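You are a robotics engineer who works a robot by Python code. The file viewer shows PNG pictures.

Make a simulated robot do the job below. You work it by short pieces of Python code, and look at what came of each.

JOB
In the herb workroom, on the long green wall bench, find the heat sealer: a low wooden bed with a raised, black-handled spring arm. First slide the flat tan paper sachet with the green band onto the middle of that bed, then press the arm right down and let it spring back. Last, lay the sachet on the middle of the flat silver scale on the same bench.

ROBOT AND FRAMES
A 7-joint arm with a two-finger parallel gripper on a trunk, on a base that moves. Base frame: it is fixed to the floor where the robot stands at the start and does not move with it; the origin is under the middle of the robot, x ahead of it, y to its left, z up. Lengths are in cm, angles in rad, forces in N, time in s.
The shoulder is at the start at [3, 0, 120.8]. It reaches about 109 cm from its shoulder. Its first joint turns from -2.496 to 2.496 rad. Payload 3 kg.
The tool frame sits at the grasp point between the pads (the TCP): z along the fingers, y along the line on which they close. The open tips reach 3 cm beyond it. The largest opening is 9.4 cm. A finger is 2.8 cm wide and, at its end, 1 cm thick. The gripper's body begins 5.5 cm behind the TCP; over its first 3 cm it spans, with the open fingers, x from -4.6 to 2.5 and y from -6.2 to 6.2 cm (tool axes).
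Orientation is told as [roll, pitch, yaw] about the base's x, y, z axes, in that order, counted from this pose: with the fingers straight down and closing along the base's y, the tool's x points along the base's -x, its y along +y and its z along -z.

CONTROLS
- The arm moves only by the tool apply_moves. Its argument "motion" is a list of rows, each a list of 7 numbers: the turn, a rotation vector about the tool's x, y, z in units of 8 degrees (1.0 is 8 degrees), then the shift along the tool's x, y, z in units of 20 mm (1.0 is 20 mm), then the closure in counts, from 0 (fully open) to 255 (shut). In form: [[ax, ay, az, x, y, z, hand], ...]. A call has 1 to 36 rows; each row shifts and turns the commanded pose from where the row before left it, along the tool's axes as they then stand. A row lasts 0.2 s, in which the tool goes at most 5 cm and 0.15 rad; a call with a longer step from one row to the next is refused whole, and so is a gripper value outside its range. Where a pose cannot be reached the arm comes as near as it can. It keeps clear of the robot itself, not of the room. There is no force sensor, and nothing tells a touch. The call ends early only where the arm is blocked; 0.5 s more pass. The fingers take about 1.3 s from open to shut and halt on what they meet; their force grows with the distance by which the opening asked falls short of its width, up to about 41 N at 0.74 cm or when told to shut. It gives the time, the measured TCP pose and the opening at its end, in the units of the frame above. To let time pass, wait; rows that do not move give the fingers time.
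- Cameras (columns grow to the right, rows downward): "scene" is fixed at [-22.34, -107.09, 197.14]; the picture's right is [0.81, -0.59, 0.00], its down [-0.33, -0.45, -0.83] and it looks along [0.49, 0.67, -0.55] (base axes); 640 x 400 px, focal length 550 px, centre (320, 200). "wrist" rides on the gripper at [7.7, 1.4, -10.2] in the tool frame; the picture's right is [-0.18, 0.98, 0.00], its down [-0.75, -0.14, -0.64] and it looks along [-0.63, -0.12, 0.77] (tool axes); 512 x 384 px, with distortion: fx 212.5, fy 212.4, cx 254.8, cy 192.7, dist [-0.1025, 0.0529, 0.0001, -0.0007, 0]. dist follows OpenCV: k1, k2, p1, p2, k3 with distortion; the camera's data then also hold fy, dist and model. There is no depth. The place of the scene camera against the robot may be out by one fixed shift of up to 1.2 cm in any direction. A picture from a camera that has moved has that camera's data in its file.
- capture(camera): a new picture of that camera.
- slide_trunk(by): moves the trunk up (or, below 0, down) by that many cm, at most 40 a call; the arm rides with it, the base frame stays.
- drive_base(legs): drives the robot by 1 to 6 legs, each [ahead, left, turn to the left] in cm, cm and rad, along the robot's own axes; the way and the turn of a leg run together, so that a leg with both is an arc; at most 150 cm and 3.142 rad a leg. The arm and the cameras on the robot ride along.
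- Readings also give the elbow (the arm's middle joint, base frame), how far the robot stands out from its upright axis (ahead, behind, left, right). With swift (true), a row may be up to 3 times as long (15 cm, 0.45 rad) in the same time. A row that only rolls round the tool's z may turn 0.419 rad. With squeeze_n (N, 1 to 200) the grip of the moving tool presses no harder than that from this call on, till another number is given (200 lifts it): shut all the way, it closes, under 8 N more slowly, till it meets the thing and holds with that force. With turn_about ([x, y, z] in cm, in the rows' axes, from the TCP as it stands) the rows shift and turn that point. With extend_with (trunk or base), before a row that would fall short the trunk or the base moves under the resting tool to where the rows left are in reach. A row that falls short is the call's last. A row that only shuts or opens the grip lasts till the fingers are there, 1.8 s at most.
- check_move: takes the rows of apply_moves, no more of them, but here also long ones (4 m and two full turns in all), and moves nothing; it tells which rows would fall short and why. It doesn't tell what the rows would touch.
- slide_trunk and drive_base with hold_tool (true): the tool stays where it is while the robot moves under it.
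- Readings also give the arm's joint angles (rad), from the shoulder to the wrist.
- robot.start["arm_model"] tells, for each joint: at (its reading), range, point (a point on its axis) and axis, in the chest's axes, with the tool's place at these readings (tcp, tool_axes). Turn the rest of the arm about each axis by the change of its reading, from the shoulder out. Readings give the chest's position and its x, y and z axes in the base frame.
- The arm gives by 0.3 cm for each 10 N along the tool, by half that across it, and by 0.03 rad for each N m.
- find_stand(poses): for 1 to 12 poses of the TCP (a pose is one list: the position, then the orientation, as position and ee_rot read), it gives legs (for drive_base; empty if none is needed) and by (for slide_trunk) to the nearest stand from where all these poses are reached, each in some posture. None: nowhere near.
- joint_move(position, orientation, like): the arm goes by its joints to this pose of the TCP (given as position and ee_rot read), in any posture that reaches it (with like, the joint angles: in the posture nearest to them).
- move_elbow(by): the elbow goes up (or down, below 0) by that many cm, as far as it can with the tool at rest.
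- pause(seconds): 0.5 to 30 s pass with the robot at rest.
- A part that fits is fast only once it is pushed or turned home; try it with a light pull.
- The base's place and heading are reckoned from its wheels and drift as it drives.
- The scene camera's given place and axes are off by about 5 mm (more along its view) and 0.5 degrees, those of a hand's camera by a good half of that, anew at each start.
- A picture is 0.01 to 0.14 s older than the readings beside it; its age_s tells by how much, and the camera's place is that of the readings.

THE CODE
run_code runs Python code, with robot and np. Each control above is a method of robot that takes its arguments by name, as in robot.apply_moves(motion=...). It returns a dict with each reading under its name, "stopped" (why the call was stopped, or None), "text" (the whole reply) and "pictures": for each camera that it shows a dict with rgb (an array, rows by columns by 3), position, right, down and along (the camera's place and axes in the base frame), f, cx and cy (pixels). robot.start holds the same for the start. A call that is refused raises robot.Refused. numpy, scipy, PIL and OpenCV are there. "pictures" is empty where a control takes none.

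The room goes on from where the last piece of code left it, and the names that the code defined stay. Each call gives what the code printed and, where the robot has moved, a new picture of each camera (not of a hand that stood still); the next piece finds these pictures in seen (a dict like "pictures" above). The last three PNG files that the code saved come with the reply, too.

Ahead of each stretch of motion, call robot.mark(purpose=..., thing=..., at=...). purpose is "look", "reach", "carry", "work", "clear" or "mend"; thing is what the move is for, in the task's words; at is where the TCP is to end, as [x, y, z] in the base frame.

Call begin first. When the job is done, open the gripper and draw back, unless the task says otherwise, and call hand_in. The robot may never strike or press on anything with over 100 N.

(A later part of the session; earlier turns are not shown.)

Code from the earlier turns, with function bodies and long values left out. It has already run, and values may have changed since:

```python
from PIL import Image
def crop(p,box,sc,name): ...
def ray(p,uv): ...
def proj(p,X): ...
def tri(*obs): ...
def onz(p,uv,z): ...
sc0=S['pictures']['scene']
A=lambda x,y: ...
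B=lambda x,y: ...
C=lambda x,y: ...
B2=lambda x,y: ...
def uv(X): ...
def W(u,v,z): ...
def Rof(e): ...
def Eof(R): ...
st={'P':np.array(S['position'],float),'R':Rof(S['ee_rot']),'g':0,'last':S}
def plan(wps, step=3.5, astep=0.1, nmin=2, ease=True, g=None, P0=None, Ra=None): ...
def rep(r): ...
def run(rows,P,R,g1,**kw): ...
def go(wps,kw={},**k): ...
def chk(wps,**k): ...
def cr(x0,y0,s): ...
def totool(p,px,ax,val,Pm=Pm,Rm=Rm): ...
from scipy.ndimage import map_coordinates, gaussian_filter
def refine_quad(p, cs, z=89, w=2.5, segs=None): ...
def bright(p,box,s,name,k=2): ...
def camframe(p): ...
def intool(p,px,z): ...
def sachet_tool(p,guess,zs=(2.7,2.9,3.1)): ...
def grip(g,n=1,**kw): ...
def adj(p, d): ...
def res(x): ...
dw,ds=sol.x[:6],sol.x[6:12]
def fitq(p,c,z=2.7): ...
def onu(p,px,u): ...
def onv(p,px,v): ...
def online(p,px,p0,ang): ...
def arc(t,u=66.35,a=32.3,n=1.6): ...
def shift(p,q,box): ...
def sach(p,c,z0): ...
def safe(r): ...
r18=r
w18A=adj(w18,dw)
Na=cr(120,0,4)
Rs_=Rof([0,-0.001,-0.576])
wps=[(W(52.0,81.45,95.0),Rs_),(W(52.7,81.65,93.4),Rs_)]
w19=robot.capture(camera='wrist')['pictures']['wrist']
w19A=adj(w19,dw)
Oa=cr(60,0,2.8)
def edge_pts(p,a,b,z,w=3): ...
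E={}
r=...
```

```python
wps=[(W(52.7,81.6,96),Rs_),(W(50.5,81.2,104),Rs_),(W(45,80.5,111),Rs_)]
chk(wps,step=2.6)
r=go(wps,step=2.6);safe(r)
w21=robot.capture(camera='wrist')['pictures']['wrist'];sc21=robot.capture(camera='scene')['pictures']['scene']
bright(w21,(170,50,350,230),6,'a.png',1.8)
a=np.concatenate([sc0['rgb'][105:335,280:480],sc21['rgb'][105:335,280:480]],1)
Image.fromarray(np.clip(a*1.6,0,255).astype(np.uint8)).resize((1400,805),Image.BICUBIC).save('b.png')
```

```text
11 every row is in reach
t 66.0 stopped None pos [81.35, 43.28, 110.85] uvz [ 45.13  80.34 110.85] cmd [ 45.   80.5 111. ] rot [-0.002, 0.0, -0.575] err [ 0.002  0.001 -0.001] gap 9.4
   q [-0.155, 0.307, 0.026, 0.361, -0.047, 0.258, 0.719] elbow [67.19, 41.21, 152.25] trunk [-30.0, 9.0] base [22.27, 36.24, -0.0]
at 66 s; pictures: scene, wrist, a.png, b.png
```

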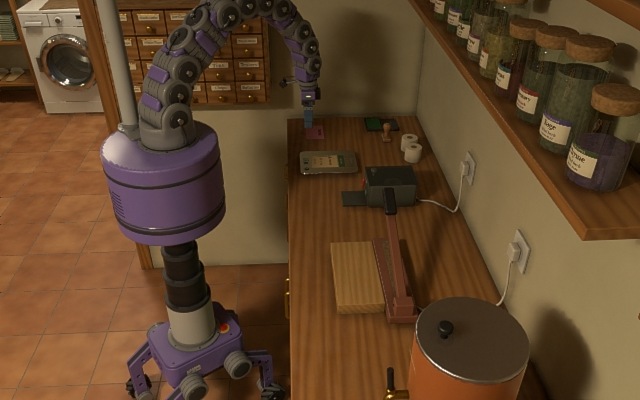

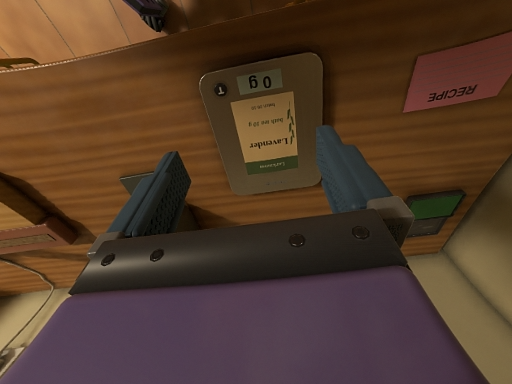

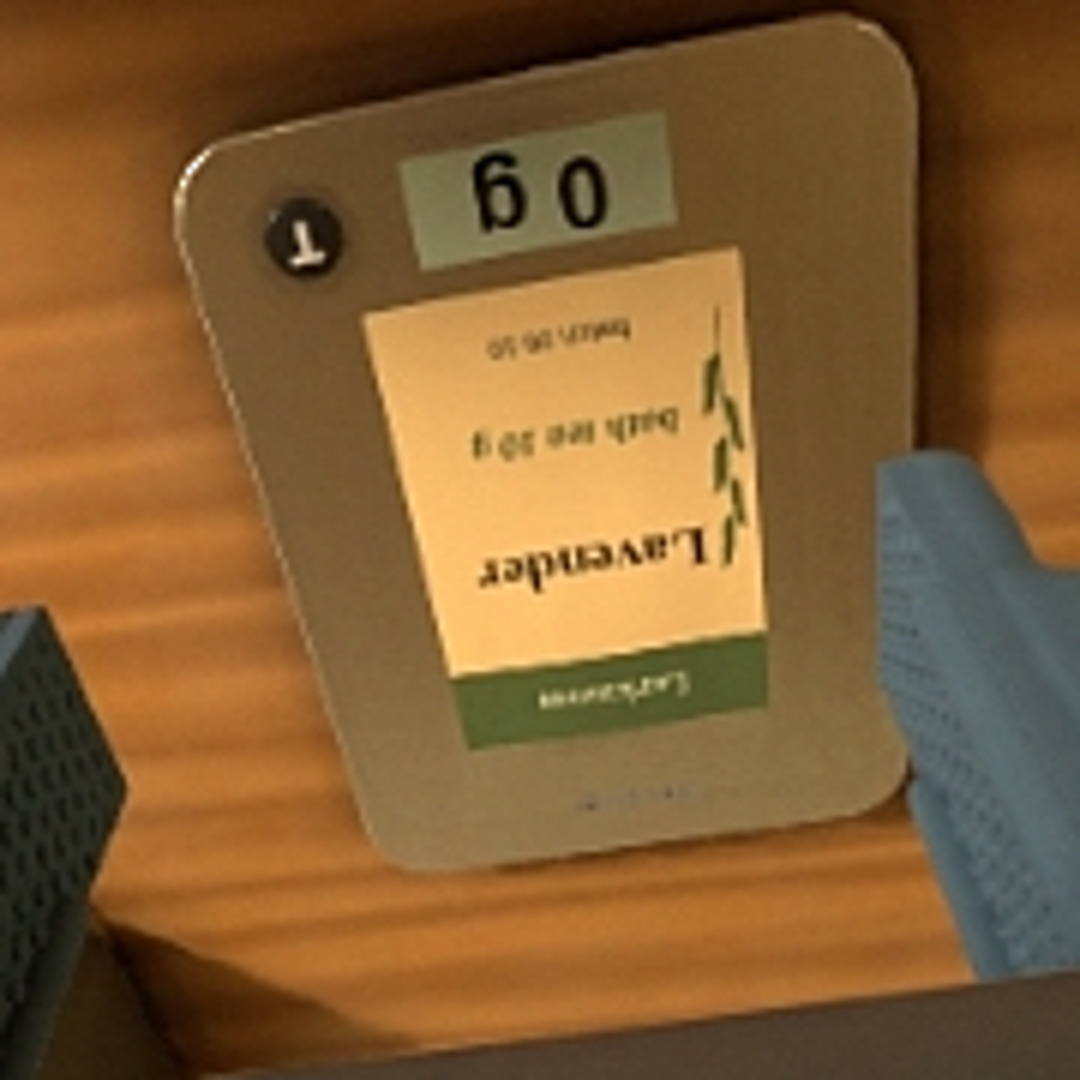

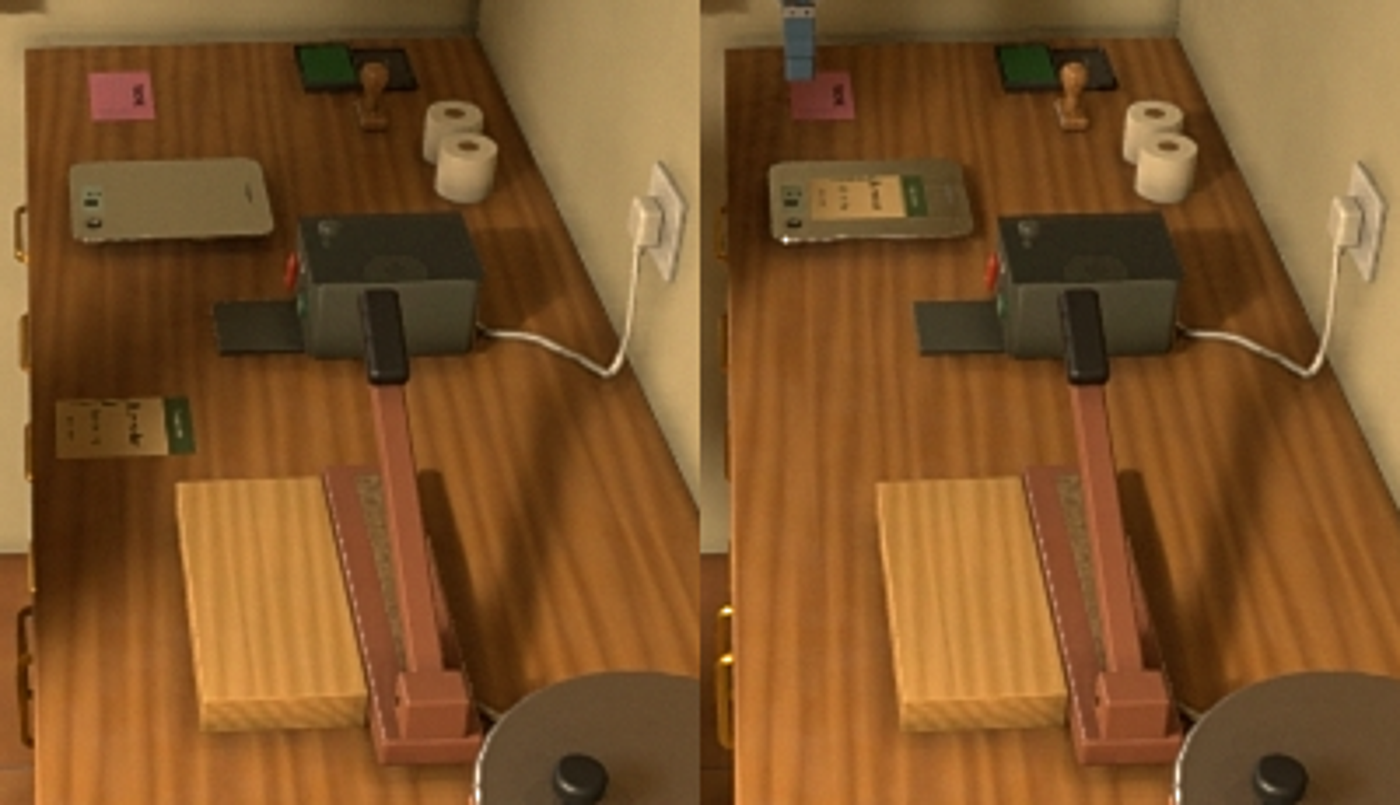

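```python
w21A=adj(w21,dw);Pa=cr(170,50,6)
X=np.array([uv(onz(w21A,Pa(*k),89.7)) for k in [(361,314),(739,246),(769,706),(469,751)]]);print(X,X.mean(0))
f,b,n,fa=[uv(onz(w21A,Pa(*k),89.6)) for k in [(520,70),(640,845),(265,540),(915,300)]]
print('plate centre',(f[0]+b[0])/2,(n[1]+fa[1])/2,'size',b[0]-f[0],fa[1]-n[1])
```

```text
[[45.92 77.04 89.7 ]
 [46.02 85.98 89.7 ]
 [58.88 85.78 89.7 ]
 [58.85 76.89 89.7 ]] [52.4175 81.4225 89.7   ]
plate centre 52.53 81.5 size 21.92 17.02000000000001
at 66 s; pictures: none, as the robot has not moved
```

Request:
hand_in()

```text
Handed in.
```

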